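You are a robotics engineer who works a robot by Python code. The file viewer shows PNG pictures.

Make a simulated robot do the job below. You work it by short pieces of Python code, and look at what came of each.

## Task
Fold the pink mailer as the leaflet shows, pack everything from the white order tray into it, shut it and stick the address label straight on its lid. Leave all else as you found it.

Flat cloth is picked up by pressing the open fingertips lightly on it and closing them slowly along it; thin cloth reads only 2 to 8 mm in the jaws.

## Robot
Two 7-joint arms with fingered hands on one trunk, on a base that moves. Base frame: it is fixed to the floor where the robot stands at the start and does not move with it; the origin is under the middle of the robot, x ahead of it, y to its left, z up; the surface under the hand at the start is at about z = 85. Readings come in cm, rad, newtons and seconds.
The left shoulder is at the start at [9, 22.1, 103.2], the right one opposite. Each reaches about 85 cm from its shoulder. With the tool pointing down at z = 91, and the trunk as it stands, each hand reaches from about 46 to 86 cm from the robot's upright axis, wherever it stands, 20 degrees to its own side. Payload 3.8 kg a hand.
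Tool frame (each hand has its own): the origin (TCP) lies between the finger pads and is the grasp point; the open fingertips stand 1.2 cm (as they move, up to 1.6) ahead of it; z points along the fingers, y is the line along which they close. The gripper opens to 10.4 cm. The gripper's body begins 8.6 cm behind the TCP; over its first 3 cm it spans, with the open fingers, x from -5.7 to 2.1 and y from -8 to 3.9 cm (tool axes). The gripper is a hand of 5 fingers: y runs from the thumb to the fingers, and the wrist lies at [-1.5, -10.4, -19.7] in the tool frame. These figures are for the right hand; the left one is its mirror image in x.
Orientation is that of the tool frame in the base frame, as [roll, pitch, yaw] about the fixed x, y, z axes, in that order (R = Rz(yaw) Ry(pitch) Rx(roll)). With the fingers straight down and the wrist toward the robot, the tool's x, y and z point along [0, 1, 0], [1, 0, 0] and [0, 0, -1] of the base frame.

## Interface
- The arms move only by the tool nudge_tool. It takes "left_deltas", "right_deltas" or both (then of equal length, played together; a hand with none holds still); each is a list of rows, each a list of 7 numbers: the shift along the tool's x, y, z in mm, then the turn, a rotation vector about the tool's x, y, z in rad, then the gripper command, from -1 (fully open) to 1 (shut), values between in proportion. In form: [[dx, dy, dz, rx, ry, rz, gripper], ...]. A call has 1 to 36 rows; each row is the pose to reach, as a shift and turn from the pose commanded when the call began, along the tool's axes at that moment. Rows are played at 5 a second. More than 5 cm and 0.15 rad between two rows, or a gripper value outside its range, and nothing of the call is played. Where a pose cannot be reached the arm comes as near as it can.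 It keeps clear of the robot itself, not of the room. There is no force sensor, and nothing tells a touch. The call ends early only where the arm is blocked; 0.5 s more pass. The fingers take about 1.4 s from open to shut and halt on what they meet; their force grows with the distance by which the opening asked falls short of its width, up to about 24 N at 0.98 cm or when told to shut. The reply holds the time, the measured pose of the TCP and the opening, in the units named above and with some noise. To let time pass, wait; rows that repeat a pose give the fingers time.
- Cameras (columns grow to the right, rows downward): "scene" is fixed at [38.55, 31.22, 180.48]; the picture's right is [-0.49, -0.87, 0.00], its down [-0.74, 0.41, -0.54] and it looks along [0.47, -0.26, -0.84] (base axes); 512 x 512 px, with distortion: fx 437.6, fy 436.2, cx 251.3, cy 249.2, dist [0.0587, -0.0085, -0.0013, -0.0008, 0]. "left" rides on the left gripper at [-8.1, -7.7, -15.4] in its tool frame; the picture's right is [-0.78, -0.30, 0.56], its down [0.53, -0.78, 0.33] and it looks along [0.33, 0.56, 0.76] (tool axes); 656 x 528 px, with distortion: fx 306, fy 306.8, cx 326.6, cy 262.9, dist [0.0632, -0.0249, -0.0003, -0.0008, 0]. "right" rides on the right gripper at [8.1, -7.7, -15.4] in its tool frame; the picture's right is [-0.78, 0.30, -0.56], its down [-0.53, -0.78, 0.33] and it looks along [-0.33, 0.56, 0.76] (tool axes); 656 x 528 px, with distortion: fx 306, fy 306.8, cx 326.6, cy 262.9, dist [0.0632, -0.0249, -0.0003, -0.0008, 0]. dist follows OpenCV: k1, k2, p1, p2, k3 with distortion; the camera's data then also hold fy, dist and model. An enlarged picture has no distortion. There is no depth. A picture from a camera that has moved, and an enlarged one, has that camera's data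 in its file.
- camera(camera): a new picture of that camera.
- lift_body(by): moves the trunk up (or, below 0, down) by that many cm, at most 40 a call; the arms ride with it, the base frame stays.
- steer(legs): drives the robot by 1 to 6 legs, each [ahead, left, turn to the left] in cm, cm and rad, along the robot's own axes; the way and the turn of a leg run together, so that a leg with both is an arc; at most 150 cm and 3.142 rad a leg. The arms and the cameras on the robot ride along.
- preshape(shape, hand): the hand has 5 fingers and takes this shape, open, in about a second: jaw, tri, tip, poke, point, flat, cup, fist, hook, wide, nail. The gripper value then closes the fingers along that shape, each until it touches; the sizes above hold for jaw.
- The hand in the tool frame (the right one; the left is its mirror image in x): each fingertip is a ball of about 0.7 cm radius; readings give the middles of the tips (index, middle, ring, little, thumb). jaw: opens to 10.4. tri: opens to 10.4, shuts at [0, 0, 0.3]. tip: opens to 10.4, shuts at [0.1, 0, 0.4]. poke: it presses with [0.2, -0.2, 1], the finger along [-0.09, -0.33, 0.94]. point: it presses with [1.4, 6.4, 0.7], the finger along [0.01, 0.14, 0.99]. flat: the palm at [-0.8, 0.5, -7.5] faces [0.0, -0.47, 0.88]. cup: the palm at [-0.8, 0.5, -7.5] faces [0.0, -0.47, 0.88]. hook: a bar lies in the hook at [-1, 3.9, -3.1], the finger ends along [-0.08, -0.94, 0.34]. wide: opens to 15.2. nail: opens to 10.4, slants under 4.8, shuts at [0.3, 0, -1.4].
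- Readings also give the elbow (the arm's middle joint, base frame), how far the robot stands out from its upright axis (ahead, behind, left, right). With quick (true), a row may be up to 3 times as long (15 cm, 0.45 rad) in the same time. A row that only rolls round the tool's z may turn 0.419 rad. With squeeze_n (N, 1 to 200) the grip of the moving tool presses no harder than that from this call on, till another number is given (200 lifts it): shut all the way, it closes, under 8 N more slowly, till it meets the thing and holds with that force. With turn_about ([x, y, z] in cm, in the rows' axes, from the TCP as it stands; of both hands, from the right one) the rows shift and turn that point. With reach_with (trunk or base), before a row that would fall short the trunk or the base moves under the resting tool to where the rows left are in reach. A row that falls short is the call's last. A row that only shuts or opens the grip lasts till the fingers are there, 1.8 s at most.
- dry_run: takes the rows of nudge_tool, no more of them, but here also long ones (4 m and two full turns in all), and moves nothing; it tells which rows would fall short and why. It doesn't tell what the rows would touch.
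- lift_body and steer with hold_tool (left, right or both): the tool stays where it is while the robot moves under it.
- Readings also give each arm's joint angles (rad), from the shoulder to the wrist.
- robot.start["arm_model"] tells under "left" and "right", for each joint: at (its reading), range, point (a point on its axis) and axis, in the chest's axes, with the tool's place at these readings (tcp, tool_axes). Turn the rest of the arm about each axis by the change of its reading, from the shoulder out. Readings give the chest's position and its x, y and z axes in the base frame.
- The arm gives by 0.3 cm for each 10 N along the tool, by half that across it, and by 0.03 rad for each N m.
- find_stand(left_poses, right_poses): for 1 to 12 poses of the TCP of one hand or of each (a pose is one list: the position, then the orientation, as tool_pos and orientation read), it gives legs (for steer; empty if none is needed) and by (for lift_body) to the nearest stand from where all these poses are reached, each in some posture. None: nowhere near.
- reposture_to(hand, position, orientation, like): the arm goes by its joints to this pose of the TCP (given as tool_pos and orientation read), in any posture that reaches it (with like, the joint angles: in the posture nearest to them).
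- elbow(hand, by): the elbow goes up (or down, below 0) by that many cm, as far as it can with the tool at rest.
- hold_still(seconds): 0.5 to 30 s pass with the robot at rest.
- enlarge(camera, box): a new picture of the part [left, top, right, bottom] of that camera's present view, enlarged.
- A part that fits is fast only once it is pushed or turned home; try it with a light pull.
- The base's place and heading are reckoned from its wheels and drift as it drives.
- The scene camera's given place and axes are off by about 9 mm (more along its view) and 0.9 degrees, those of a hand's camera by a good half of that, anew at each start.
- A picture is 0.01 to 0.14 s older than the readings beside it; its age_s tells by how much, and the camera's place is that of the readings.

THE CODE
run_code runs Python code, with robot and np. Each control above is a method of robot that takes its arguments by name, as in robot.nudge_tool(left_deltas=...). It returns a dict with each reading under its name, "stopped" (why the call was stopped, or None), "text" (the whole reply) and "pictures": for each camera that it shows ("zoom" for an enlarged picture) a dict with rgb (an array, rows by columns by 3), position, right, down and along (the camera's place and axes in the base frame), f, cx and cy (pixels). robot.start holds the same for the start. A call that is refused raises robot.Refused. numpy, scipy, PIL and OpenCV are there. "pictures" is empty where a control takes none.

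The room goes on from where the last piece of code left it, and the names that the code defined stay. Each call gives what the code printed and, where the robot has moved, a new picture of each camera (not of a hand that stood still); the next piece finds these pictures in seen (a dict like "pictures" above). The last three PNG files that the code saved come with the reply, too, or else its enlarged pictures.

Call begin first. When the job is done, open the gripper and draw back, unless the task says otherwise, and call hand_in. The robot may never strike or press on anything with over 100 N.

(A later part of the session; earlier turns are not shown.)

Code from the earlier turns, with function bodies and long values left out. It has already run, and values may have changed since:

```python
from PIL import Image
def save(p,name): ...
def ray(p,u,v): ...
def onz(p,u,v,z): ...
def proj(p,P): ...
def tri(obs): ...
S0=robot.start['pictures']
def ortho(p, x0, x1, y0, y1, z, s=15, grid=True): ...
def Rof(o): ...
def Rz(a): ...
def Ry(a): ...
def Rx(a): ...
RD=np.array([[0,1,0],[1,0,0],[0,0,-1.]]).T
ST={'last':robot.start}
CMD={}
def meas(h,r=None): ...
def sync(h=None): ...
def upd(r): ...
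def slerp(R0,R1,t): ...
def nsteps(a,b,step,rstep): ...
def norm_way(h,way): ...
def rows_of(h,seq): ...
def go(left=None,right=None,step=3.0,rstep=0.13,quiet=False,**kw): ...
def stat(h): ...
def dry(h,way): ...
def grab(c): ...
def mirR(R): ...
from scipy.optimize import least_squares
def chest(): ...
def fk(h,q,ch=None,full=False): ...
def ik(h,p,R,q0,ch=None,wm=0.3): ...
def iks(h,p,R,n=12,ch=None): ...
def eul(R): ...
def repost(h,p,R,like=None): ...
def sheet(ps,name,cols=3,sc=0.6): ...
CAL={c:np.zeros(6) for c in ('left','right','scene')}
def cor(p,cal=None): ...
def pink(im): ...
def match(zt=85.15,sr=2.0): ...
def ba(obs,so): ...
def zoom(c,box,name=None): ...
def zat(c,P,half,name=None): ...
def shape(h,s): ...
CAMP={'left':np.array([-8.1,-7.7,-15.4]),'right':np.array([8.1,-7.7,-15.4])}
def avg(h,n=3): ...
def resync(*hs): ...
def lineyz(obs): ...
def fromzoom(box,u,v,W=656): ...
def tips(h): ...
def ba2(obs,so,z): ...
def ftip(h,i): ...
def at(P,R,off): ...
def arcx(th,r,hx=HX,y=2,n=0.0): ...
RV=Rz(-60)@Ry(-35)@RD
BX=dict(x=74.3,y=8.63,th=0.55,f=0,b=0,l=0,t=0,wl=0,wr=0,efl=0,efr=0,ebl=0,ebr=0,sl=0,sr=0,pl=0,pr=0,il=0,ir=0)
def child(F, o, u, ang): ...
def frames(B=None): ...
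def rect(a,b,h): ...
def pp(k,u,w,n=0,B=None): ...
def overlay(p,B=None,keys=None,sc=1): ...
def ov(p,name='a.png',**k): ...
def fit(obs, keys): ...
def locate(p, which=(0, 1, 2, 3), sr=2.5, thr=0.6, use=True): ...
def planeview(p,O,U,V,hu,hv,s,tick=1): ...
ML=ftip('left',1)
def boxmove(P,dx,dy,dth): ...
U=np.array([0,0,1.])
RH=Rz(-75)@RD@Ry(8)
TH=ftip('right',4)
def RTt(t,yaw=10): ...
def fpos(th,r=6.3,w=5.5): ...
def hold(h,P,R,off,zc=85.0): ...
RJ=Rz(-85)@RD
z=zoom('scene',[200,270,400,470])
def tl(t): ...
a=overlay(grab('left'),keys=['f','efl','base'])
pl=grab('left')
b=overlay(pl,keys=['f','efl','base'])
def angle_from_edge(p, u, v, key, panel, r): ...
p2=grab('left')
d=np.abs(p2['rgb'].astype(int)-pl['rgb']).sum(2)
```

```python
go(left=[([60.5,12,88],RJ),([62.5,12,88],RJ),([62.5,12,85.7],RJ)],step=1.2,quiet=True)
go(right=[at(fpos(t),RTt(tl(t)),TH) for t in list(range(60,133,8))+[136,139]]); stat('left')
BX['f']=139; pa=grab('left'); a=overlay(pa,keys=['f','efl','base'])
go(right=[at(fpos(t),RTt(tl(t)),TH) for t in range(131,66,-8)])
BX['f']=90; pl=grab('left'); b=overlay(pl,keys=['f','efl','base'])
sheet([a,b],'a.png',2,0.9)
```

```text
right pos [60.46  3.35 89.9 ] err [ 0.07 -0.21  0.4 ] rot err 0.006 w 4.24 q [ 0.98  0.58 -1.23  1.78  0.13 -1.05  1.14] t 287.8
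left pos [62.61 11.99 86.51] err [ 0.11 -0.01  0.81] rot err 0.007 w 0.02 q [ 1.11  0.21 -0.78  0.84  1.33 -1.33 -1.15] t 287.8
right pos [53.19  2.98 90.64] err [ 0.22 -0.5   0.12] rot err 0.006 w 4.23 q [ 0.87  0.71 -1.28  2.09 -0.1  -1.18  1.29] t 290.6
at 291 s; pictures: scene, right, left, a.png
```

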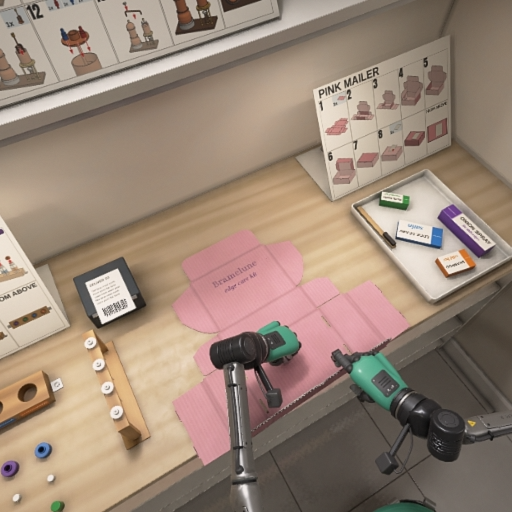

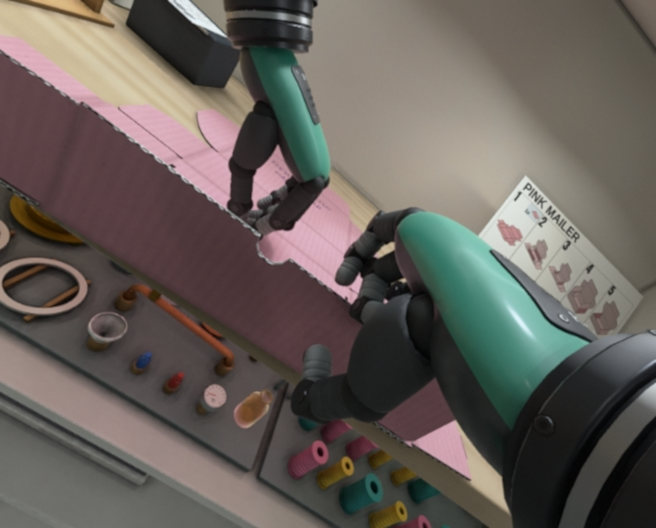

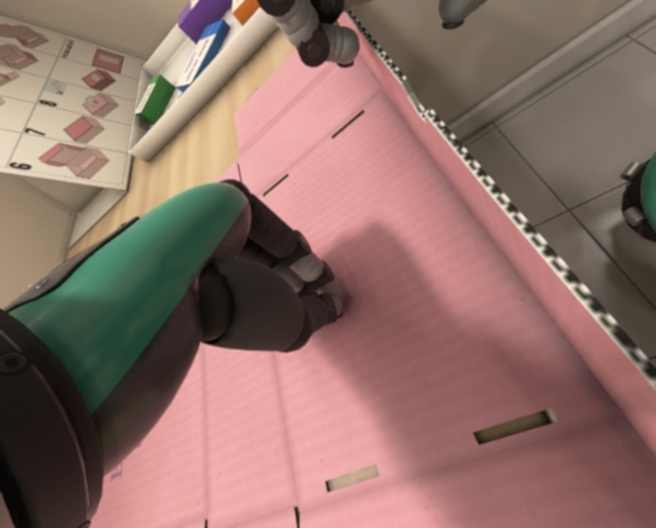

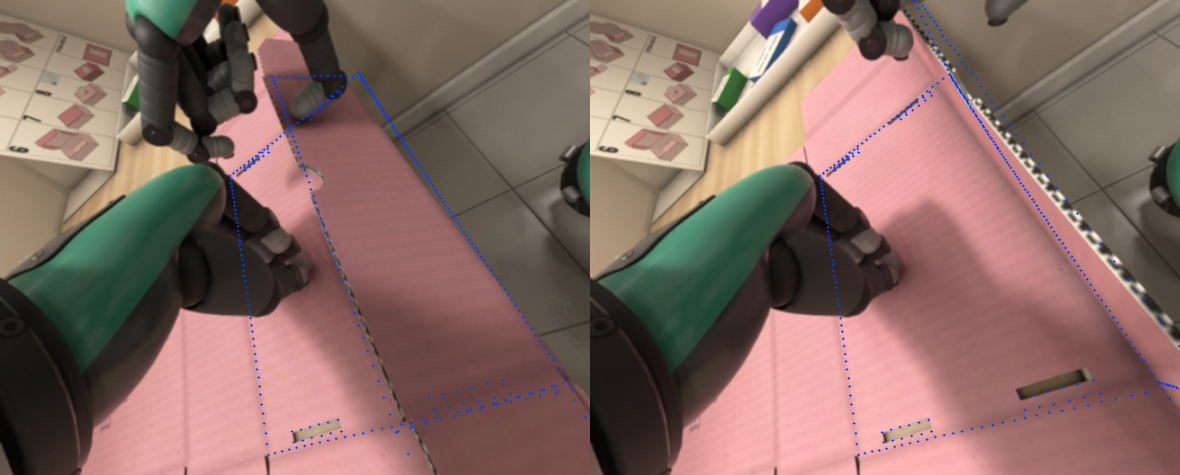

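```python
go(right=[at(fpos(70)+[-1,0,6],RTt(25),TH),([54,-12,106],RD)],left=[([62.5,12,98],RJ),([60,24,108],RV)],quiet=True)
z=zoom('scene',[160,225,400,465]); locate(z,(1,2,3))
go(left=[([58,33,112],RV)],right=[([60,14,106],Rz(30)@RD)],quiet=True); resync('left','right')
ims=[]
for sh,g in [('nail',0.2),('jaw',-1),('jaw',0.95),('point',-1),('flat',-1),('poke',-1)]:
    if sh!='nail': shape('right',sh)
    go(right=[(None,None,g)]*4,quiet=True)
    P,R=meas('right'); p=zat('left',P+R@[0,0,-7],105)
    ims.append(planeview(cor(p),P+R@[0.5,0,-6],R@[0,-1,0],R@[0,0,-1],12,9,17,tick=2))
sheet(ims,'a.png',3,1); print(R.T@(cor(p)['position']-P))
ov(z,'b.png',sc=1.4)
```

```text
1 0.62 [-0.31  0.06]; 2 0.9 [ 1.5  -0.31]; 3 0.89 [1.38 0.06]; {'x': 61.11, 'y': 8.56, 'th': 4.88}
right jaw 9.44 [[0.61, 5.35, 0.35], [-1.19, 5.58, 0.37], [-2.68, 5.29, 0.24], [-4.35, 4.67, -1.35], [0.11, -5.83, 0.19]] None
right jaw 9.61 [[0.53, 5.79, 0.31], [-1.11, 5.79, 0.27], [-2.71, 5.87, -0.07], [-4.38, 5.51, -1.71], [0.0, -5.98, 0.07]] None
right point 0.0 [[1.41, 6.44, -0.08], [-1.04, -0.65, -5.39], [-2.45, -1.02, -6.01], [-3.79, -1.01, -6.26], [1.74, 3.42, -2.7]] None
right flat 9.62 [[1.28, 9.39, -2.25], [-1.13, 9.77, -1.17], [-3.2, 8.92, -1.49], [-5.53, 6.64, -2.76], [4.16, 5.63, -4.75]] None
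right poke 0.02 [[0.18, 0.47, 0.48], [-0.84, -0.34, -4.54], [-2.51, -0.67, -4.97], [-3.99, -0.9, -5.64], [1.05, -0.11, -3.95]] None
[ 32.76  -0.05 -13.86]
at 319 s; pictures: scene, right, left, a.png, b.png
```

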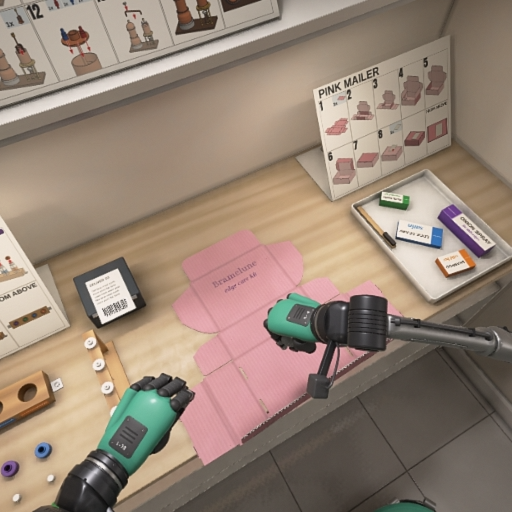

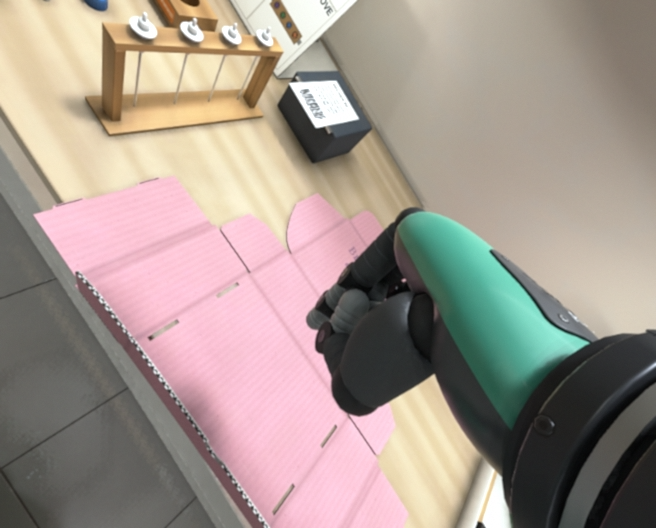

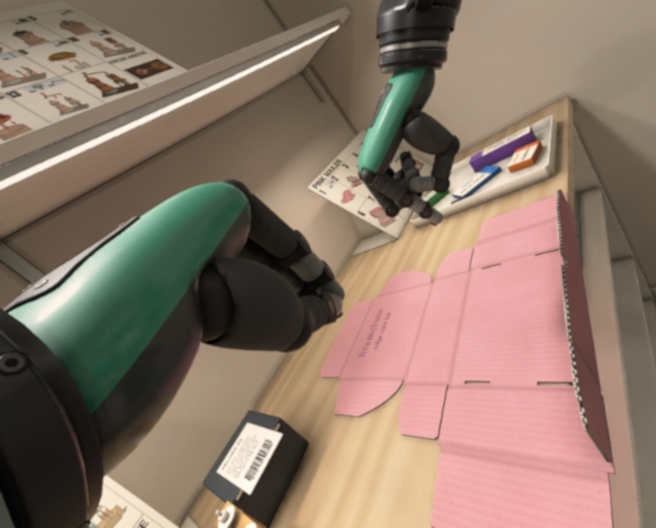

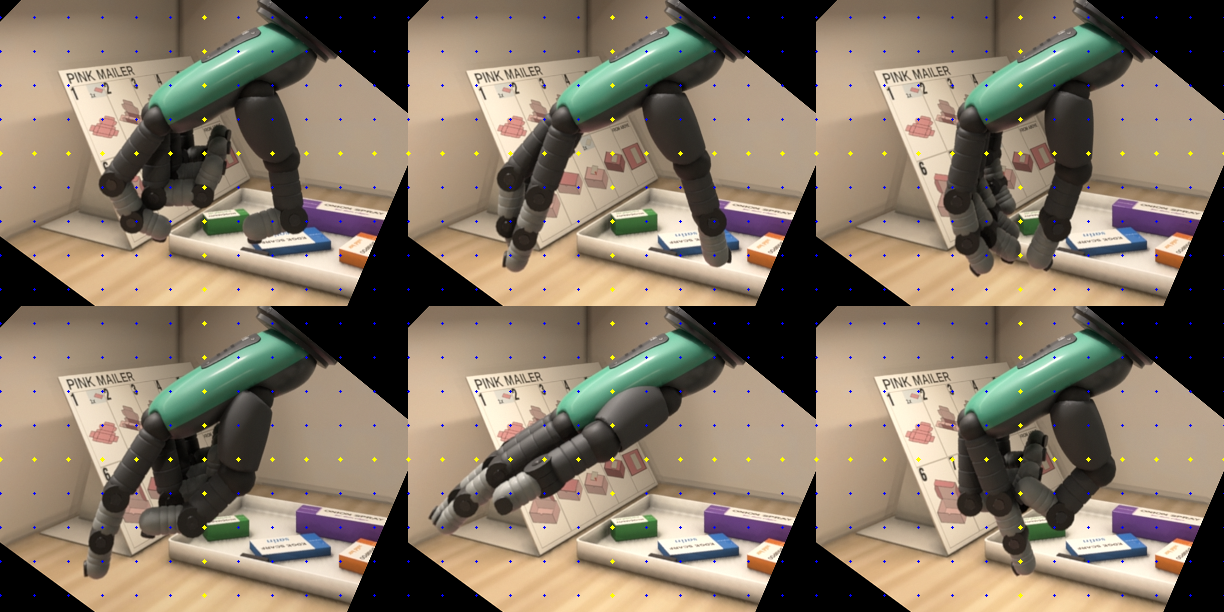

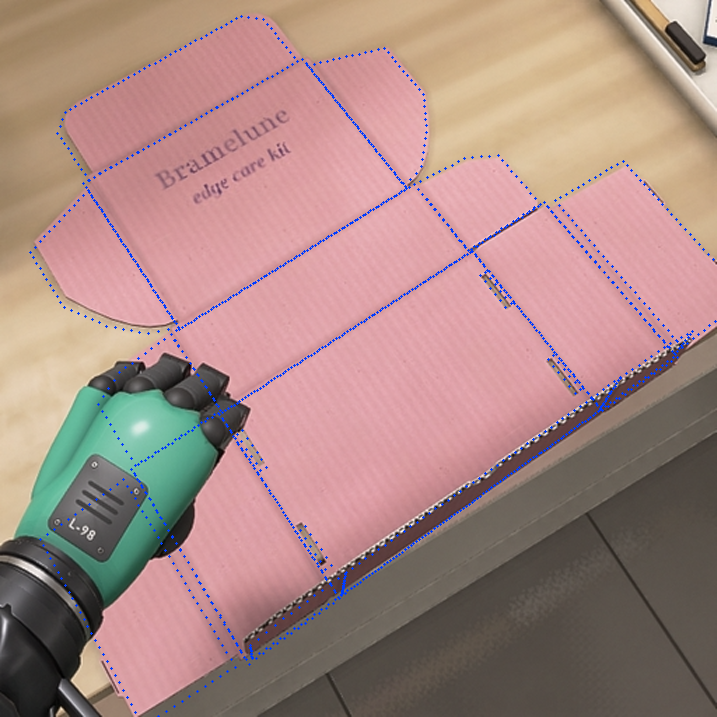

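```python
sc=cor(S0['scene'])
print('tray rim',[onz(sc,u,v,87.5).round(1) for u,v in ((351,205),(427,169),(432,302))],'corner',onz(sc,456,143,85),onz(sc,511,185,85))
pl=grab('left'); z=zoom('scene',[160,225,400,465]); locate(pl,(0,2,3),use=False); locate(z,(0,2,3))
BX['f']=88
print(angle_from_edge(pl,578,412,'f','f',7.33),angle_from_edge(pl,561,210,'f','f',7.33))
MR=np.array([-1.15,10.15,-1.5])
def under(th,roll,tilt,r=14,y=-2,hx=68.4,n=-0.85):
    t=np.radians(th); P=np.array([hx+r*np.cos(t)-n*np.sin(t),y,85.1+r*np.sin(t)+n*np.cos(t)])
    return at(P,Ry(-roll)@Rz(90)@Ry(-tilt)@RD,MR)
way=[at([82,-13,97],Rz(90)@Ry(-10)@RD,MR),at([82,-12,86.3],Ry(6)@Rz(90)@Ry(-20)@RD,MR),at([82,-2,86.1],Ry(6)@Rz(90)@Ry(-22)@RD,MR),under(20,15,25),under(45,38,32,15),under(70,60,35,15),under(88,75,35,15.5)]
print(dry('right',way))
q=np.array(ST['last']['right_joint angles'])
for p,R in way:
    q,e,mg=ik('right',p,R,q); print('cam',p+R@CAMP['right'],'wrist',p+R@[-1.5,-10.4,-19.7],'q',q,round(e,2),'elbow',fk('right',q,None,True)[2][3])
```

```text
tray rim [array([ 89.7, -25.8,  87.5]), array([ 89.9, -51.4,  87.5]), array([ 57.7, -25.4,  87.5])] corner [ 95.03 -67.69  85.  ] [ 75.44 -69.36  85.  ]
0 0.81 [1.12 0.  ]; 2 0.6 [1. 0.]; 3 0.76 [ 0.31 -0.12]; {'x': 61.11, 'y': 8.56, 'th': 4.88}
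0 0.94 [0.69 0.12]; 2 0.41 [-1.44  0.19]; 3 0.31 [0.88 1.06]; {'x': 61.11, 'y': 8.56, 'th': 4.88}
93.0 84.9
right hand would fall short: row 1, 2, 3, 4, 5, 6, 7 (row 1: the arm is stretched; short by 19.1 cm and 0.454 rad; the last pose is in reach with the trunk moved by -15.0 cm; with reach_with the robot looks for a place from which the rows are in reach)
right fingertips at the last pose, as now bent (base frame): [[76.5, -9.4, 97.4], [73.0, -12.6, 99.5], [73.0, -13.3, 101.1], [72.9, -13.9, 102.5], [73.1, -12.2, 97.9]]
cam [ 72.75 -32.99 107.59] wrist [ 82.35 -36.4  111.36] q [ 1.48  0.35 -0.92  0.19  1.75 -1.4  -1.79] 14.04 elbow [ 34.09 -22.92 116.79]
cam [ 73.53 -33.53  94.19] wrist [ 83.4  -37.54  96.28] q [ 1.3   0.34 -0.91  0.19  1.92 -1.32 -1.85] 17.47 elbow [ 33.03 -22.85 111.61]
cam [ 73.45 -23.76  93.23] wrist [ 83.31 -27.87  95.19] q [ 1.28  0.22 -0.89  0.19  1.92 -1.25 -1.79] 16.02 elbow [ 33.58 -19.43 110.92]
cam [ 71.6  -24.05  91.58] wrist [ 80.16 -28.32  96.72] q [ 1.27  0.22 -0.76  0.19  1.91 -1.17 -2.11] 13.47 elbow [ 33.57 -19.54 110.96]
cam [ 70.88 -24.5   91.25] wrist [ 77.09 -29.07  98.9 ] q [ 1.28  0.22 -0.56  0.19  1.92 -1.21 -2.47] 10.77 elbow [ 33.67 -20.01 111.53]
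cam [ 68.71 -24.59  91.47] wrist [ 71.8  -29.27 100.77] q [ 1.27  0.21 -0.2   0.19  1.69 -1.33 -2.83] 6.31 elbow [ 33.62 -20.7  111.8 ]
cam [ 66.29 -24.59  91.92] wrist [ 66.87 -29.27 101.71] q [ 1.2   0.21  0.02  0.33  1.57 -1.42 -3.  ] 2.47 elbow [ 32.81 -21.36 109.82]
at 319 s; pictures: scene, 375_zoom.png
```

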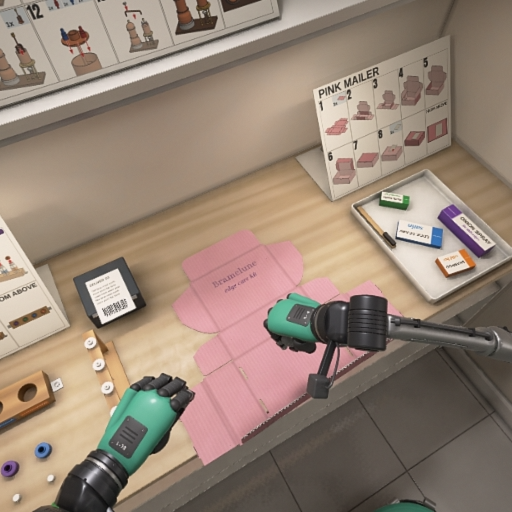

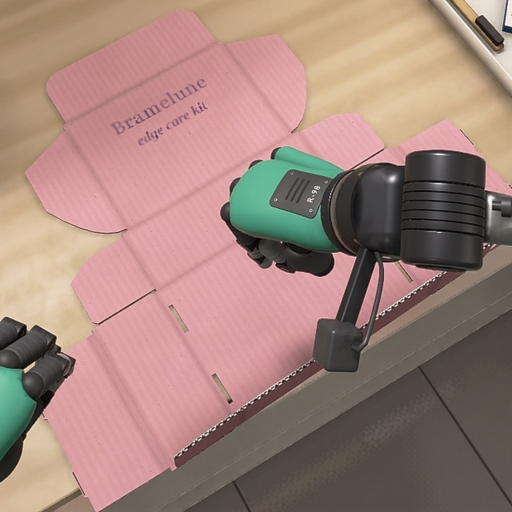

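```python
def under(th,roll,tilt,r=14,y=-2,hx=68.4,n=-0.85,yaw=75):
    t=np.radians(th); P=np.array([hx+r*np.cos(t)-n*np.sin(t),y,85.1+r*np.sin(t)+n*np.cos(t)])
    return at(P,Ry(-roll)@Rz(yaw)@Ry(-tilt)@RD,MR)
def P6(pR): return list(map(float,np.r_[pR[0],eul(pR[1])]))
wayR=[at([83,-12,86.3],Ry(6)@Rz(75)@Ry(-20)@RD,MR),at([84,-2,86.1],Ry(6)@Rz(75)@Ry(-22)@RD,MR),under(20,15,25,16),under(45,35,30,16),under(70,50,32,16),under(88,60,32,16)]
wayL=[([53.5,12,89.2],RD),([56,12,100],Ry(14)@RD),([60,12,86],Rz(-70)@RD)]
print(robot.find_stand(left_poses=[P6(w) for w in wayL],right_poses=[P6(w) for w in wayR])['text'])
print('wheel',onz(cor(p2),630,205,8),'robot',ST['last']['robot x, y, heading'])
def chest_at(bx,by,dz,head=0):
    # dz: trunk height relative to now (0 .. -15)
    f=-dz/15.9; ang=5.1+f*(16.4-5.1); return (Rz(head)@np.array([-0.5+f*5.6,0,0])+[bx,by,120.2+dz],Rz(head)@Ry(ang))
for bx,dz in ((14,-8),(18,-5),(18,-10),(20,0)):
    ch=chest_at(bx,7,dz); print('base',bx,dz)
    for h,way,q in (('right',wayR,np.array([1.3,0.5,-0.9,1,1.5,-1.2,-1.0])),('left',wayL,np.array([0.9,0.6,-0.8,2,0.6,-1.3,0.8]))):
        out=[]
        for p,R in way:
            q,e,mg=ik(h,np.array(p,float),R,q,ch); out.append((round(e,1),round(mg,2),round(q[3],1)))
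        print('  ',h,[tuple(map(float,o)) for o in out])
```

```text
legs: [[15.0, -7.5, 0.0], [0.0, 0.0, 0.262]]
by: -20.0
wheel [ 17.99 -16.49   8.  ] robot [2.69, 7.07, -0.009]
base 14 -8
   right [(0.8, 0.17, 0.2), (0.0, 0.45, 0.5), (0.0, 0.76, 0.9), (0.0, 0.8, 1.2), (0.0, 0.8, 1.4), (0.0, 0.78, 1.7)]
   left [(0.0, 0.1, 2.4), (0.0, 0.4, 2.1), (0.0, 0.52, 2.0)]
base 18 -5
   right [(0.0, 0.5, 0.5), (0.0, 0.66, 0.8), (0.0, 0.79, 1.0), (0.0, 0.82, 1.3), (0.0, 0.8, 1.5), (0.0, 0.76, 1.7)]
   left [(0.0, 0.03, 2.5), (0.0, 0.27, 2.2), (0.0, 0.43, 2.1)]
base 18 -10
   right [(0.0, 0.53, 0.9), (0.0, 0.68, 1.0), (0.0, 0.8, 1.2), (0.0, 0.83, 1.5), (0.0, 0.82, 1.7), (0.0, 0.64, 1.9)]
   left [(0.9, 0.0, 2.5), (0.0, 0.27, 2.2), (0.0, 0.32, 2.2)]
base 20 0
   right [(0.5, 0.18, 0.2), (0.0, 0.5, 0.5), (0.0, 0.79, 0.9), (0.0, 0.77, 1.2), (0.0, 0.75, 1.4), (0.0, 0.67, 1.6)]
   left [(0.0, 0.08, 2.4), (0.0, 0.23, 2.3), (0.0, 0.48, 2.0)]
at 319 s; pictures: scene
```

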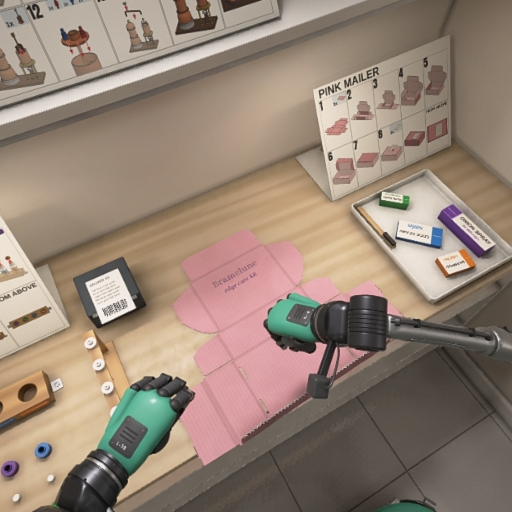

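```python
go(left=[([48,22,114],Rz(-25)@RD)],right=[([54,-22,114],Rz(15)@RD)],quiet=True)
r=upd(robot.steer(legs=[[12.3,-2,0],[0,0,0.22]])); print(r['robot x, y, heading'],r['stopped'])
r=upd(robot.lift_body(by=-6)); print(r['chest position'],r['stands out'],r['stopped']); resync('left','right')
go(left=[([58,26,104],Rz(-15)@RD)],right=[([62,-12,104],Rz(25)@RD)],quiet=True); resync('left','right')
z=zoom('scene',[160,225,400,465]); locate(z,(1,2,3)); locate(z,(1,2,3)); ov(z,sc=1.4)
locate(grab('left'),use=False); locate(grab('right'),use=False)
```

```text
[14.97, 5.05, 0.22] None
[16.21, 5.49, 114.22] [56.2, 32.9, 49.8, 54.2] None
1 0.35 [0.62 2.5 ]; 2 0.93 [0.06 0.12]; 3 0.89 [ 0.06 -0.06]; {'x': 61.43, 'y': 8.61, 'th': 3.57}
1 0.35 [0.12 2.5 ]; 2 0.94 [0. 0.]; 3 0.9 [0. 0.]; {'x': 61.43, 'y': 8.61, 'th': 3.57}
0 0.95 [0.06 0.06]; 1 0.97 [-0.06  0.06]; 2 1.0 [-0.38 -2.5 ]; 3 0.91 [0.   0.06]; {'x': 61.43, 'y': 8.61, 'th': 3.57}
0 1.0 [-1.69 -1.06]; 1 0.89 [0.06 0.38]; 2 0.93 [0.12 0.31]; 3 0.93 [0.12 0.31]; {'x': 61.43, 'y': 8.61, 'th': 3.57}
at 331 s; pictures: scene, right, left, a.png
```

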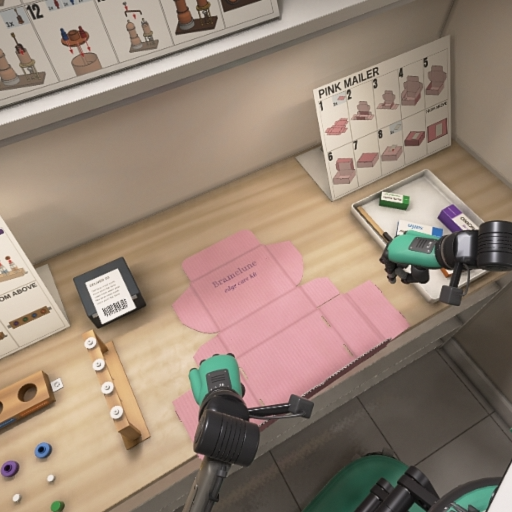

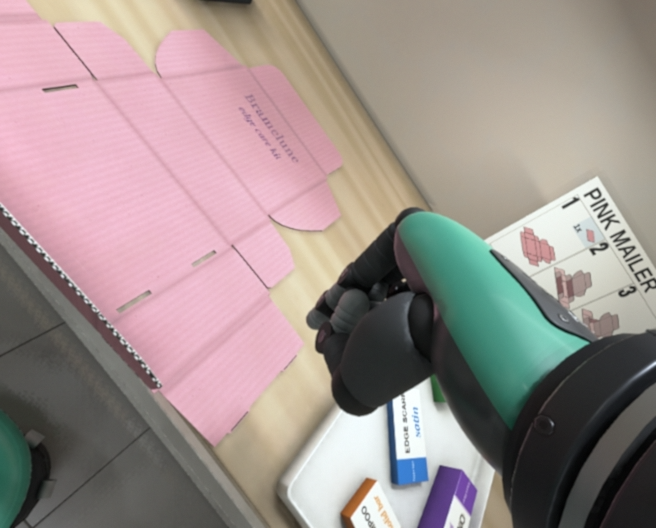

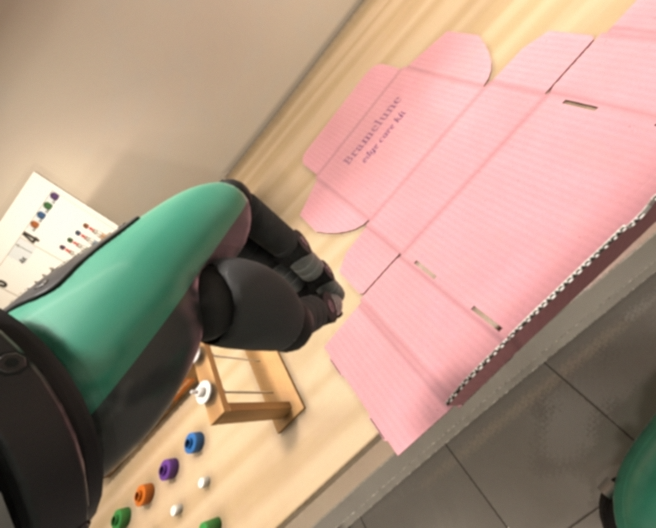

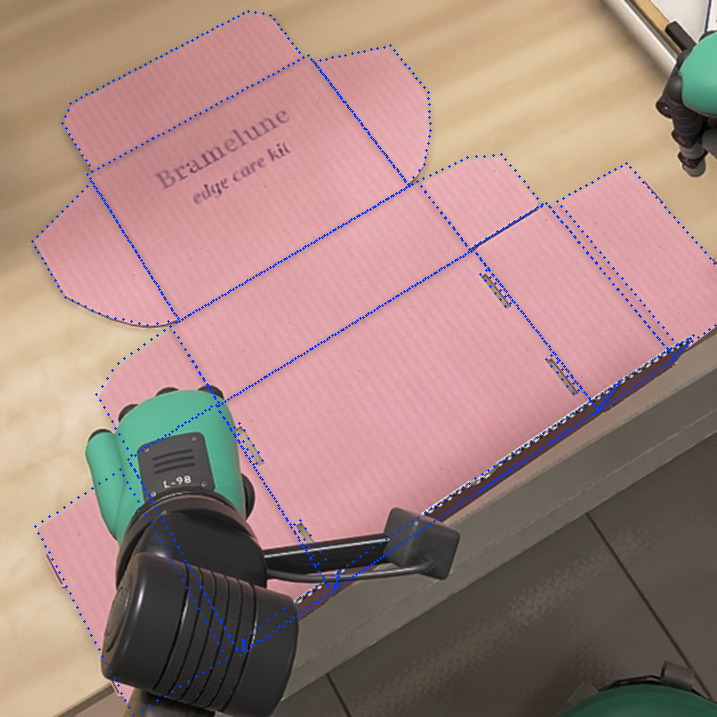

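```python
CAL['scene'][:2]+=[0.05,0.15]; BX['x']+=0.05; BX['y']+=0.15
def gw(w): return 1-2*w/10.4
def grip(h,g,n=5,**kw):
    go(**{h:[(None,None,g)]},quiet=True,**kw); upd(robot.hold_still(seconds=max(0.5,n*0.2)))
    print(h,'width',ST['last'][h+'_grip_width'],ST['last'][h+'_fingertips'])
shape('right','flat'); grip('left',gw(4.5))
G=pp('f',3.9,-1); RG=Rz(BX['th'])@RD; print(G)
print(dry('left',[(G+9*U,RG),(G,RG)]).split('\n')[0])
go(left=[(G+9*U,RG)],quiet=True); resync('left'); go(left=[(G,RG)],step=1.5)
grip('left',1,n=6,squeeze_n=12)
```

```text
right flat 0.02 [[1.02, 9.3, -1.97], [-1.15, 10.0, -1.25], [-3.2, 8.82, -1.54], [-5.37, 6.81, -2.86], [4.28, 5.44, -4.66]] None
left width 4.29 [[-0.63, 2.91, 0.45], [1.17, 2.92, 0.45], [2.83, 3.07, 0.08], [4.32, 3.26, -1.23], [-0.01, -3.09, 0.27]]
[53.66  9.28 89.  ]
every row is in reach
left pos [53.93  9.17 89.13] err [ 0.27 -0.11  0.13] rot err 0.003 w 4.29 q [ 1.45  0.42 -1.51  2.2   0.69 -1.67  1.54] t 340.0
left width 0.04 [[-0.65, 0.29, 0.38], [1.09, 0.44, 0.25], [2.68, 0.26, 0.13], [4.33, 0.11, -1.24], [0.02, -0.95, 0.28]]
at 343 s; pictures: scene, left
```

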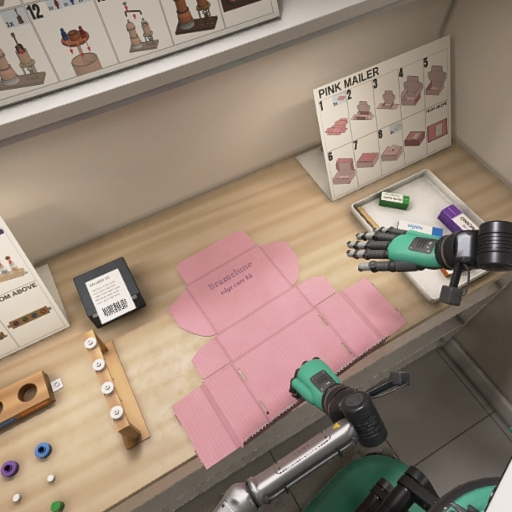

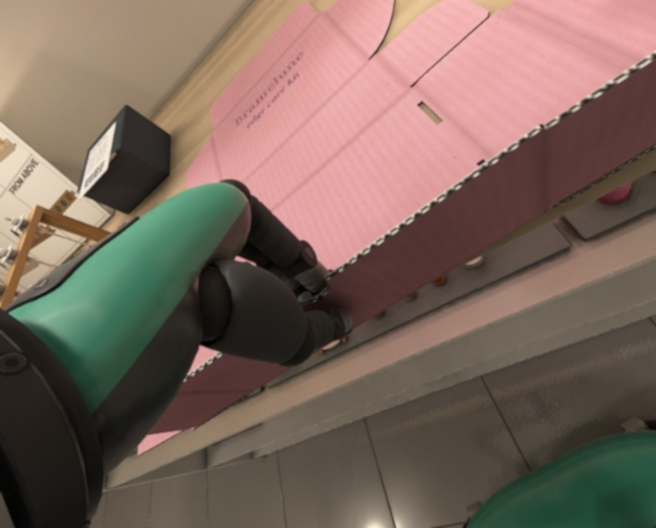

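```python
z=zoom('scene',[160,225,400,465]); locate(z,(1,2,3))
d=-BX['th']; RG=Rz(d)@RG; G0=G.copy()
go(left=[(G+0.5*U,None),(G+0.5*U,RG)],step=0.5,rstep=0.03,quiet=True)
piv=np.array([G[0]+43.9,G[1],85.1])
def lifted(a): return (piv+Ry(a)@(G-piv),Ry(a)@RG)
go(left=[lifted(a) for a in (2,4,6,8,10,12,14.5)],step=1.0)
go(right=[at([80,-15,99],Rz(65)@Ry(-10)@RD,MR)])
```

```text
1 0.96 [-0.31  0.25]; 2 0.92 [0.44 0.  ]; 3 0.93 [0.44 0.25]; {'x': 61.53, 'y': 8.89, 'th': 5.46}
left pos [56.32  9.19 99.98] err [ 0.28 -0.09  0.11] rot err 0.001 w 0.04 q [ 1.62  0.33 -1.24  1.92  1.2  -1.76  1.23] t 348.1
right pos [ 74.63 -23.3   95.75] err [-0.21  0.04 -0.01] rot err 0.008 w 0.02 q [ 0.63  1.06 -0.02  1.47  1.69 -1.47 -0.88] t 350.1
at 350 s; pictures: scene, right, left, 406_zoom.png
```

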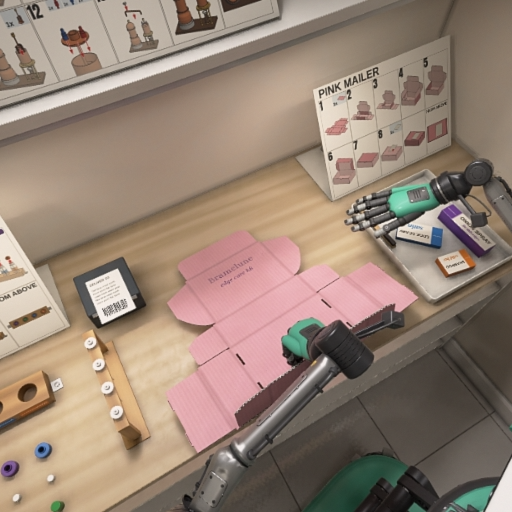

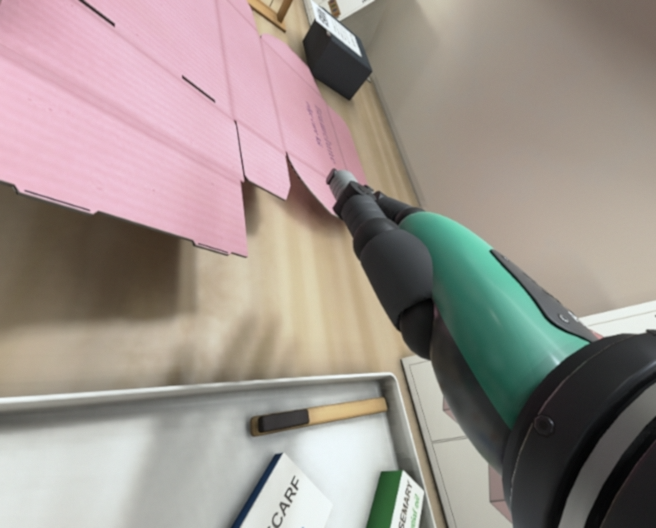

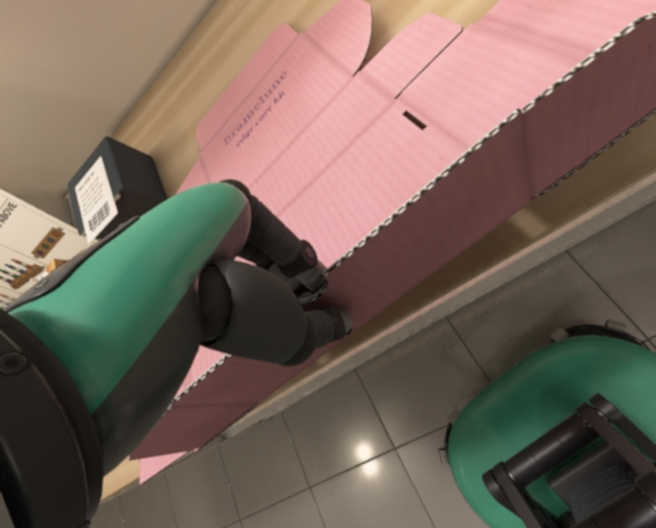

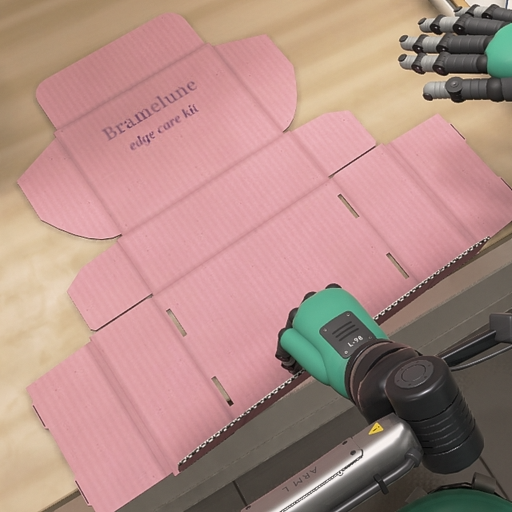

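```python
_frames=frames
def frames(B=None):
    B=B or BX; F=_frames(B)
    if B.get('pi',0) or B.get('ro',0):
        O,A=F['base']; D=A@Ry(B.get('pi',0))@Rx(B.get('ro',0))@A.T
        F={k:(O+D@(o-O),D@a) for k,(o,a) in F.items()}
    return F
BX.update(pi=15,ro=0,z=9,x=62.5,th=2)
ps=grab('scene'); pr=grab('right'); pl=grab('left')
fit([(ps,375,263,'ir',6.95,7.1),(ps,417,298,'ir',6.95,-7.1),(ps,167,388,'il',6.95,-7.1),(ps,196,450,'il',6.95,7.1),(pr,247,256,'ir',6.95,7.1),(pr,286,199,'ebr',7.3,5.6),(pr,288,153,'l',0,-10.77),(pl,354,75,'l',0,-10.77),(pl,462,29,'ebr',7.3,0.2),(pl,371,9,'wr',6.5,6.4),(ps,167,302,'wl',6.5,-12),(ps,292,237,'wr',6.5,12)],['x','y','z','th','pi','ro','b','l'])
for k,a,b in (('wr',6.5,6.4),('wr',6.5,12),('wr',0,0),('wr',0,14),('ebr',7.3,0.2),('ebr',7.3,5.6),('ir',6.95,7.1),('t',6.7,0)): print(k,a,b,pp(k,a,b))
sheet([overlay(pr),overlay(ps)],'a.png',2,1)
```

```text
{'x': 62.81, 'y': 9.25, 'z': 8.81, 'th': 4.7, 'pi': 16.75, 'ro': 0.73, 'b': 2.95, 'l': -3.17} res [-5.6 -0.9  0.4  0.5 -5.3  2.6 -3.   1.2  0.3  1.   1.2  2.4 -1.7 -1.8 -1.9  1.   3.7 -1.   3.8 -2.3 -0.9  1.9 -5.7  0.3]
wr 6.5 6.4 [84.58 -6.29 87.9 ]
wr 6.5 12 [89.92 -5.85 86.27]
wr 0 0 [77.97 -0.32 89.85]
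wr 0 14 [91.31  0.78 85.76]
ebr 7.3 0.2 [71.76 -8.91 91.44]
ebr 7.3 5.6 [76.98 -8.48 90.15]
ir 6.95 7.1 [ 71.7  -17.08  91.54]
t 6.7 0 [97.81 12.12 83.64]
at 350 s; pictures: a.png
```

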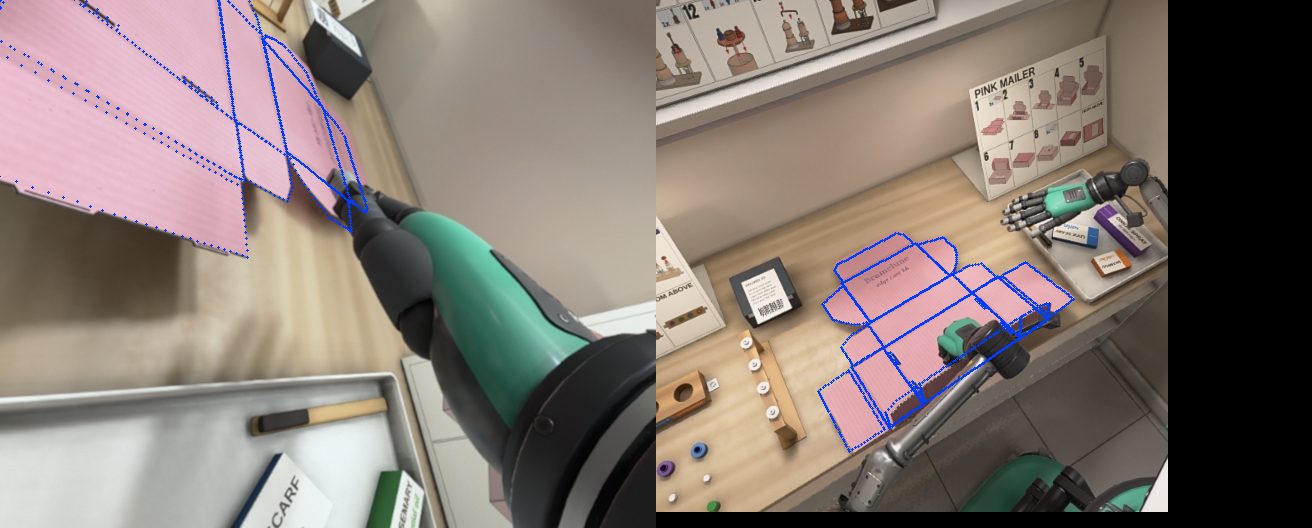

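```python
MR=ftip('right',1)
RU=Ry(7)@Rz(88)@Ry(-21)@RD
print((np.array(ST['last']['right_fingertips'])-MR)@RU.T)
way=[at([81,-11,93],Ry(7)@Rz(88)@Ry(-14)@RD,MR),at([81,-10.5,86.4],Ry(7)@Rz(88)@Ry(-18)@RD,MR),at([81.3,-5,86.2],RU,MR),at([81.5,-0.8,86.2],RU,MR)]
print(dry('right',way).split('\n')[0])
for p,R in way: print('cam',p+R@CAMP['right'],'wrist',p+R@[-1.5,-10.4,-19.7])
go(right=way[:1]); resync('right'); go(right=way[1:2],step=1.5); print(tips('right'))
```

```text
[[-2.03 -1.07  0.33]
 [ 0.    0.    0.  ]
 [ 2.28 -0.83  0.31]
 [ 4.47 -3.43  0.18]
 [-5.06 -5.28  1.85]]
right hand would fall short: row 2 (row 2: the arm is stretched; short by 1.8 cm and 0.017 rad; another posture of the arm reaches the last pose; with reach_with the robot looks for a place from which the rows are in reach)
cam [ 72.41 -31.53 103.11] wrist [ 82.23 -35.52 105.45]
cam [ 72.21 -31.6   95.05] wrist [ 81.99 -35.83  97.13]
cam [ 72.36 -26.47  93.73] wrist [ 82.11 -30.86  95.6 ]
cam [ 72.56 -22.27  93.73] wrist [ 82.31 -26.66  95.6 ]
right pos [ 79.06 -20.67  89.08] err [-0.17 -0.05 -0.02] rot err 0.004 w 0.02 q [ 1.23  0.7  -0.39  0.6   1.56 -1.81 -1.49] t 351.3
right pos [ 79.05 -19.85  83.77] err [-0.11 -0.04  1.93] rot err 0.017 w 0.02 q [ 1.34  0.6  -0.47  0.21  1.56 -1.75 -1.74] t 354.0
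[[ 78.86 -11.52  88.58]
 [ 80.89 -10.46  88.17]
 [ 83.17 -11.25  88.52]
 [ 85.38 -13.84  88.56]
 [ 75.88 -15.64  90.4 ]]
at 354 s; pictures: scene, right
```

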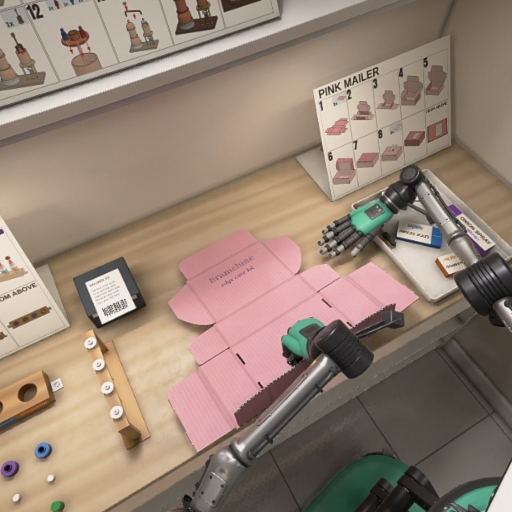

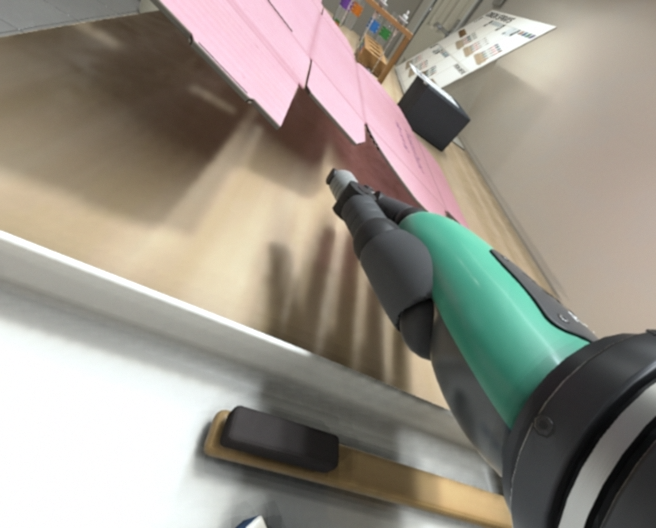

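```python
CMD['right']=meas('right')
r=upd(robot.lift_body(by=-4.5,hold_tool='both')); print(r['chest position'],r['stopped']); stat('left'); stat('right'); resync('right')
print(dry('right',way[1:]).split('\n')[0])
go(right=way[1:2],step=1.2); print(tips('right')[1])
go(right=way[2:],step=1.0); print(tips('right'))
```

```text
[17.98, 5.82, 109.5] None
left pos [ 56.37   9.05 100.27] err [ 0.33 -0.23  0.4 ] rot err 0.003 w 0.04 q [ 1.75  0.29 -1.15  1.92  1.28 -1.86  1.25] t 355.6
right pos [ 79.26 -20.03  83.81] err [ 0.21 -0.18  0.04] rot err 0.009 w 0.02 q [ 1.15  0.74 -0.31  0.73  1.64 -1.79 -1.44] t 355.6
every row is in reach
right pos [ 79.05 -19.78  81.94] err [-0.11  0.03  0.1 ] rot err 0.010 w 0.02 q [ 1.13  0.73 -0.31  0.71  1.64 -1.77 -1.48] t 357.9
[ 80.86 -10.42  86.42]
right pos [79.45 -9.78 81.01] err [-0.16  0.07 -0.15] rot err 0.005 w 0.02 q [ 1.03  0.61 -0.29  0.9   1.64 -1.62 -1.32] t 360.6
[[79.34 -1.79 86.36]
 [81.38 -0.73 86.03]
 [83.66 -1.56 86.34]
 [85.84 -4.18 86.21]
 [76.3  -5.98 87.89]]
at 361 s; pictures: scene, right
```

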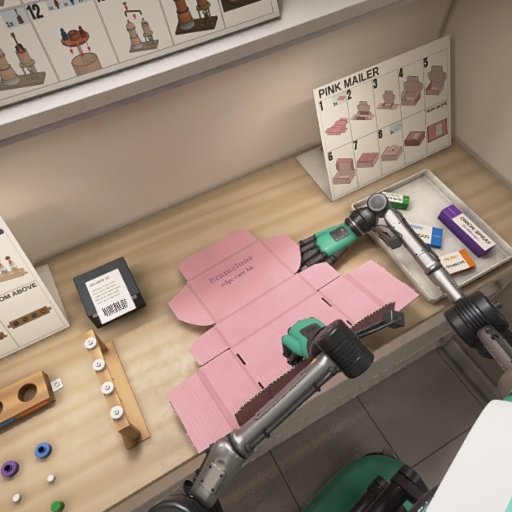

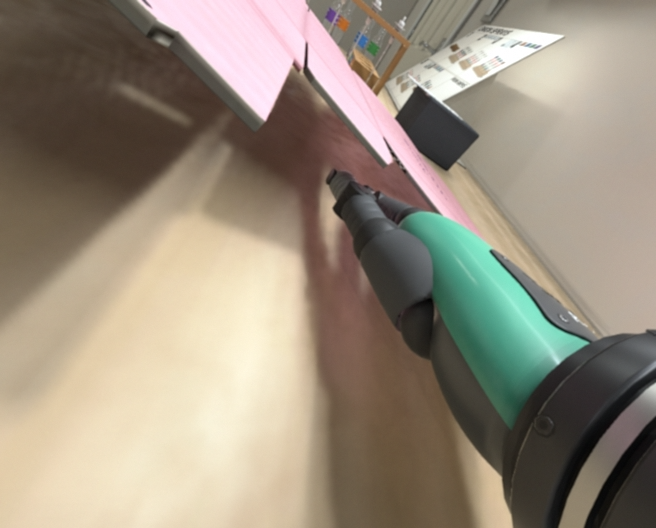

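```python
go(right=[at([81.5,0.5,86.2],RU,MR)],step=0.7,quiet=True)
go(left=[lifted(a) for a in (12,10,8,6,4,2,0.3)],step=1.0)
grip('left',gw(3.5),n=3,squeeze_n=200)
go(left=[(G+8*U,RG)],step=2)
z=zoom('scene',[160,225,400,465],'a.png'); BX.update(pi=0,ro=0,z=0,b=10,l=0,x=61.5,y=9,th=4.7); locate(z,use=False)
```

```text
left pos [54.13  9.38 89.31] err [0.45 0.1  0.08] rot err 0.005 w 0.04 q [ 1.66  0.44 -1.46  2.26  0.87 -1.67  1.49] t 364.8
left width 3.57 [[-0.64, 2.41, 0.45], [1.02, 2.49, 0.32], [2.7, 2.51, -0.04], [4.2, 2.72, -1.22], [-0.01, -2.66, 0.27]]
left pos [54.06  9.06 97.24] err [ 0.4  -0.22  0.24] rot err 0.004 w 3.57 q [ 1.77  0.4  -1.28  2.23  1.07 -1.77  1.45] t 368.2
0 0.93 [ 0.5  -0.38]; 1 0.9 [ 0.5  -0.44]; 2 0.58 [-1.75  2.5 ]; 3 0.29 [ 1.62 -0.62]; {'x': 61.5, 'y': 9, 'th': 4.7}
at 368 s; pictures: scene, right, left, a.png
```

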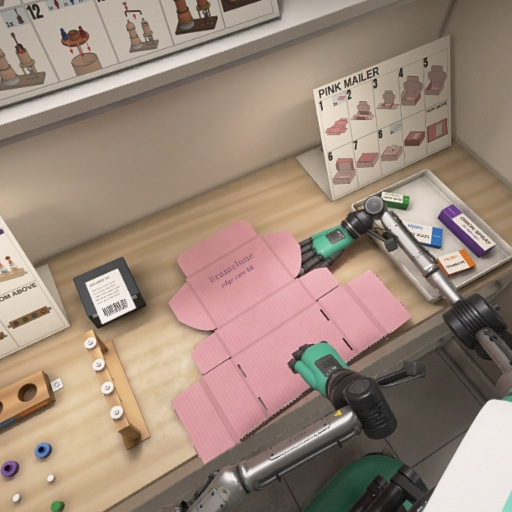

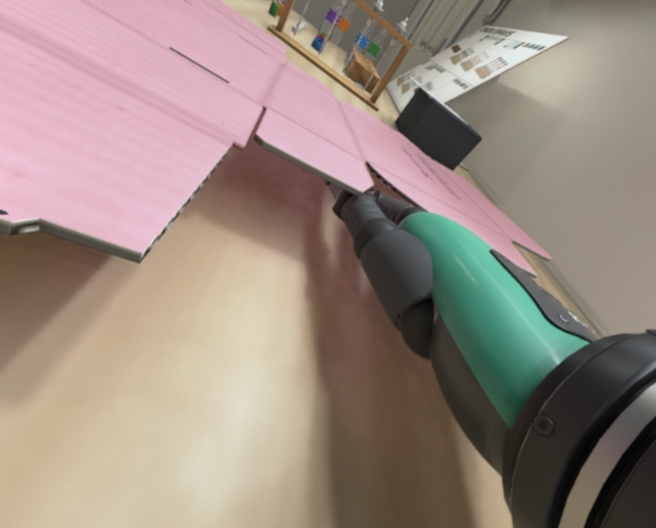

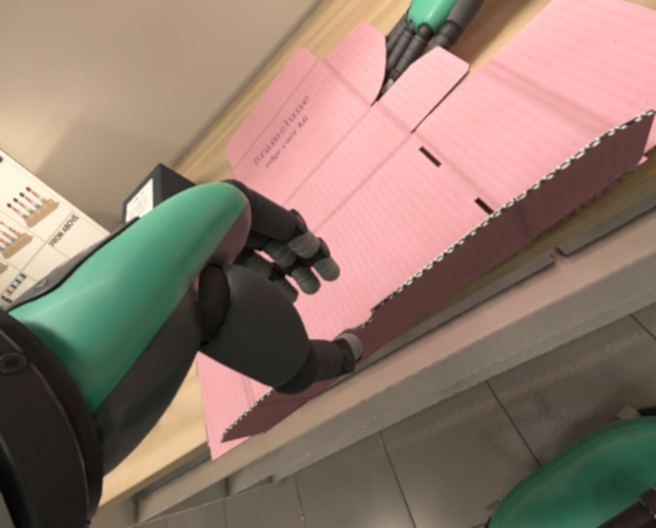

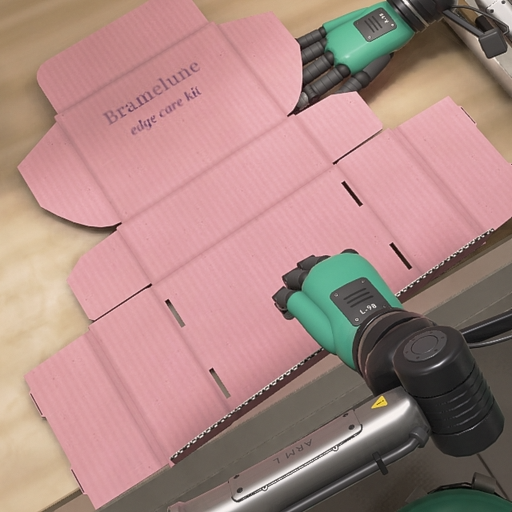

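```python
grip('left',1,n=6)
RJ=Rz(-72)@RD
go(left=[([60.5,6.5,97],RJ),([60.5,6.5,90],RJ)],quiet=True); resync('left')
go(left=[([60.5,6.5,85.7],RJ)],step=0.6); print(tips('left')[:,2])
z=zoom('scene',[160,225,400,465]); locate(z,(2,3),use=False); locate(grab('left'))
def under(th,roll,tilt,r=14,w=-8,n=-0.85,yaw=85):
    B=dict(BX);B['b']=th; return at(pp('b',r,w,n,B),Rz(BX['th'])@Ry(-roll)@Rz(yaw)@Ry(-tilt)@RD,MR)
O,A=frames(dict(BX,b=0))['b']; print('tip in wall coords',A.T@(tips('right')[1]-O))
way=[under(14,-2,24,12.2,-9.5),under(22,10,28,13,-8.5),under(32,22,31,13.5,-7.5),under(45,35,33,14,-7),under(60,48,33,14.5,-7),under(75,60,33,14.5,-7),under(88,68,33,14.5,-7)]
print(dry('right',way).split('\n')[0])
for p,R in way: print('cam',p+R@CAMP['right'],'wrist',p+R@[-1.5,-10.4,-19.7],'tip',p+R@MR)
```

```text
left width 0.0 [[-0.48, 0.45, 0.4], [1.08, 0.23, 0.37], [2.76, 0.42, 0.01], [4.37, 0.61, -1.21], [0.12, -0.01, 0.18]]
left pos [60.58  6.44 86.43] err [ 0.08 -0.06  0.73] rot err 0.018 w 0.0 q [ 1.45  0.45 -1.27  1.81  1.42 -1.13 -0.21] t 378.0
[86.09 86.07 86.44 87.68 86.25]
2 0.93 [ 0.81 -0.31]; 3 0.88 [ 0.75 -0.19]; {'x': 61.5, 'y': 9, 'th': 4.7}
0 0.0 [2.5 2.5]; 1 0.2 [ 2.5 -2.5]; 2 0.49 [ 0.44 -0.25]; 3 0.39 [-0.25  1.31]; {'x': 61.5, 'y': 9, 'th': 4.7}
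tip in wall coords [ 11.47 -10.05   0.55]
every row is in reach
cam [ 72.92 -20.89  92.84] wrist [ 82.59 -25.15  95.35] tip [81.89  1.14 87.23]
cam [ 72.5  -20.23  90.9 ] wrist [ 81.5  -24.73  94.99] tip [82.13  2.17 89.18]
cam [ 72.28 -19.41  89.74] wrist [ 80.34 -24.12  95.3 ] tip [81.58  3.13 91.53]
cam [ 71.98 -19.01  89.5 ] wrist [ 78.69 -23.9   96.51] tip [80.14  3.51 94.4 ]
cam [ 70.83 -19.1   90.22] wrist [ 75.8  -24.14  98.46] tip [77.64  3.3  97.23]
cam [ 69.07 -19.25  90.23] wrist [ 72.24 -24.43  99.24] tip [74.24  3.02 98.89]
cam [ 67.13 -19.41  90.02] wrist [ 69.02 -24.69  99.32] tip [71.03  2.76 99.56]
at 378 s; pictures: scene, left, 443_zoom.png
```

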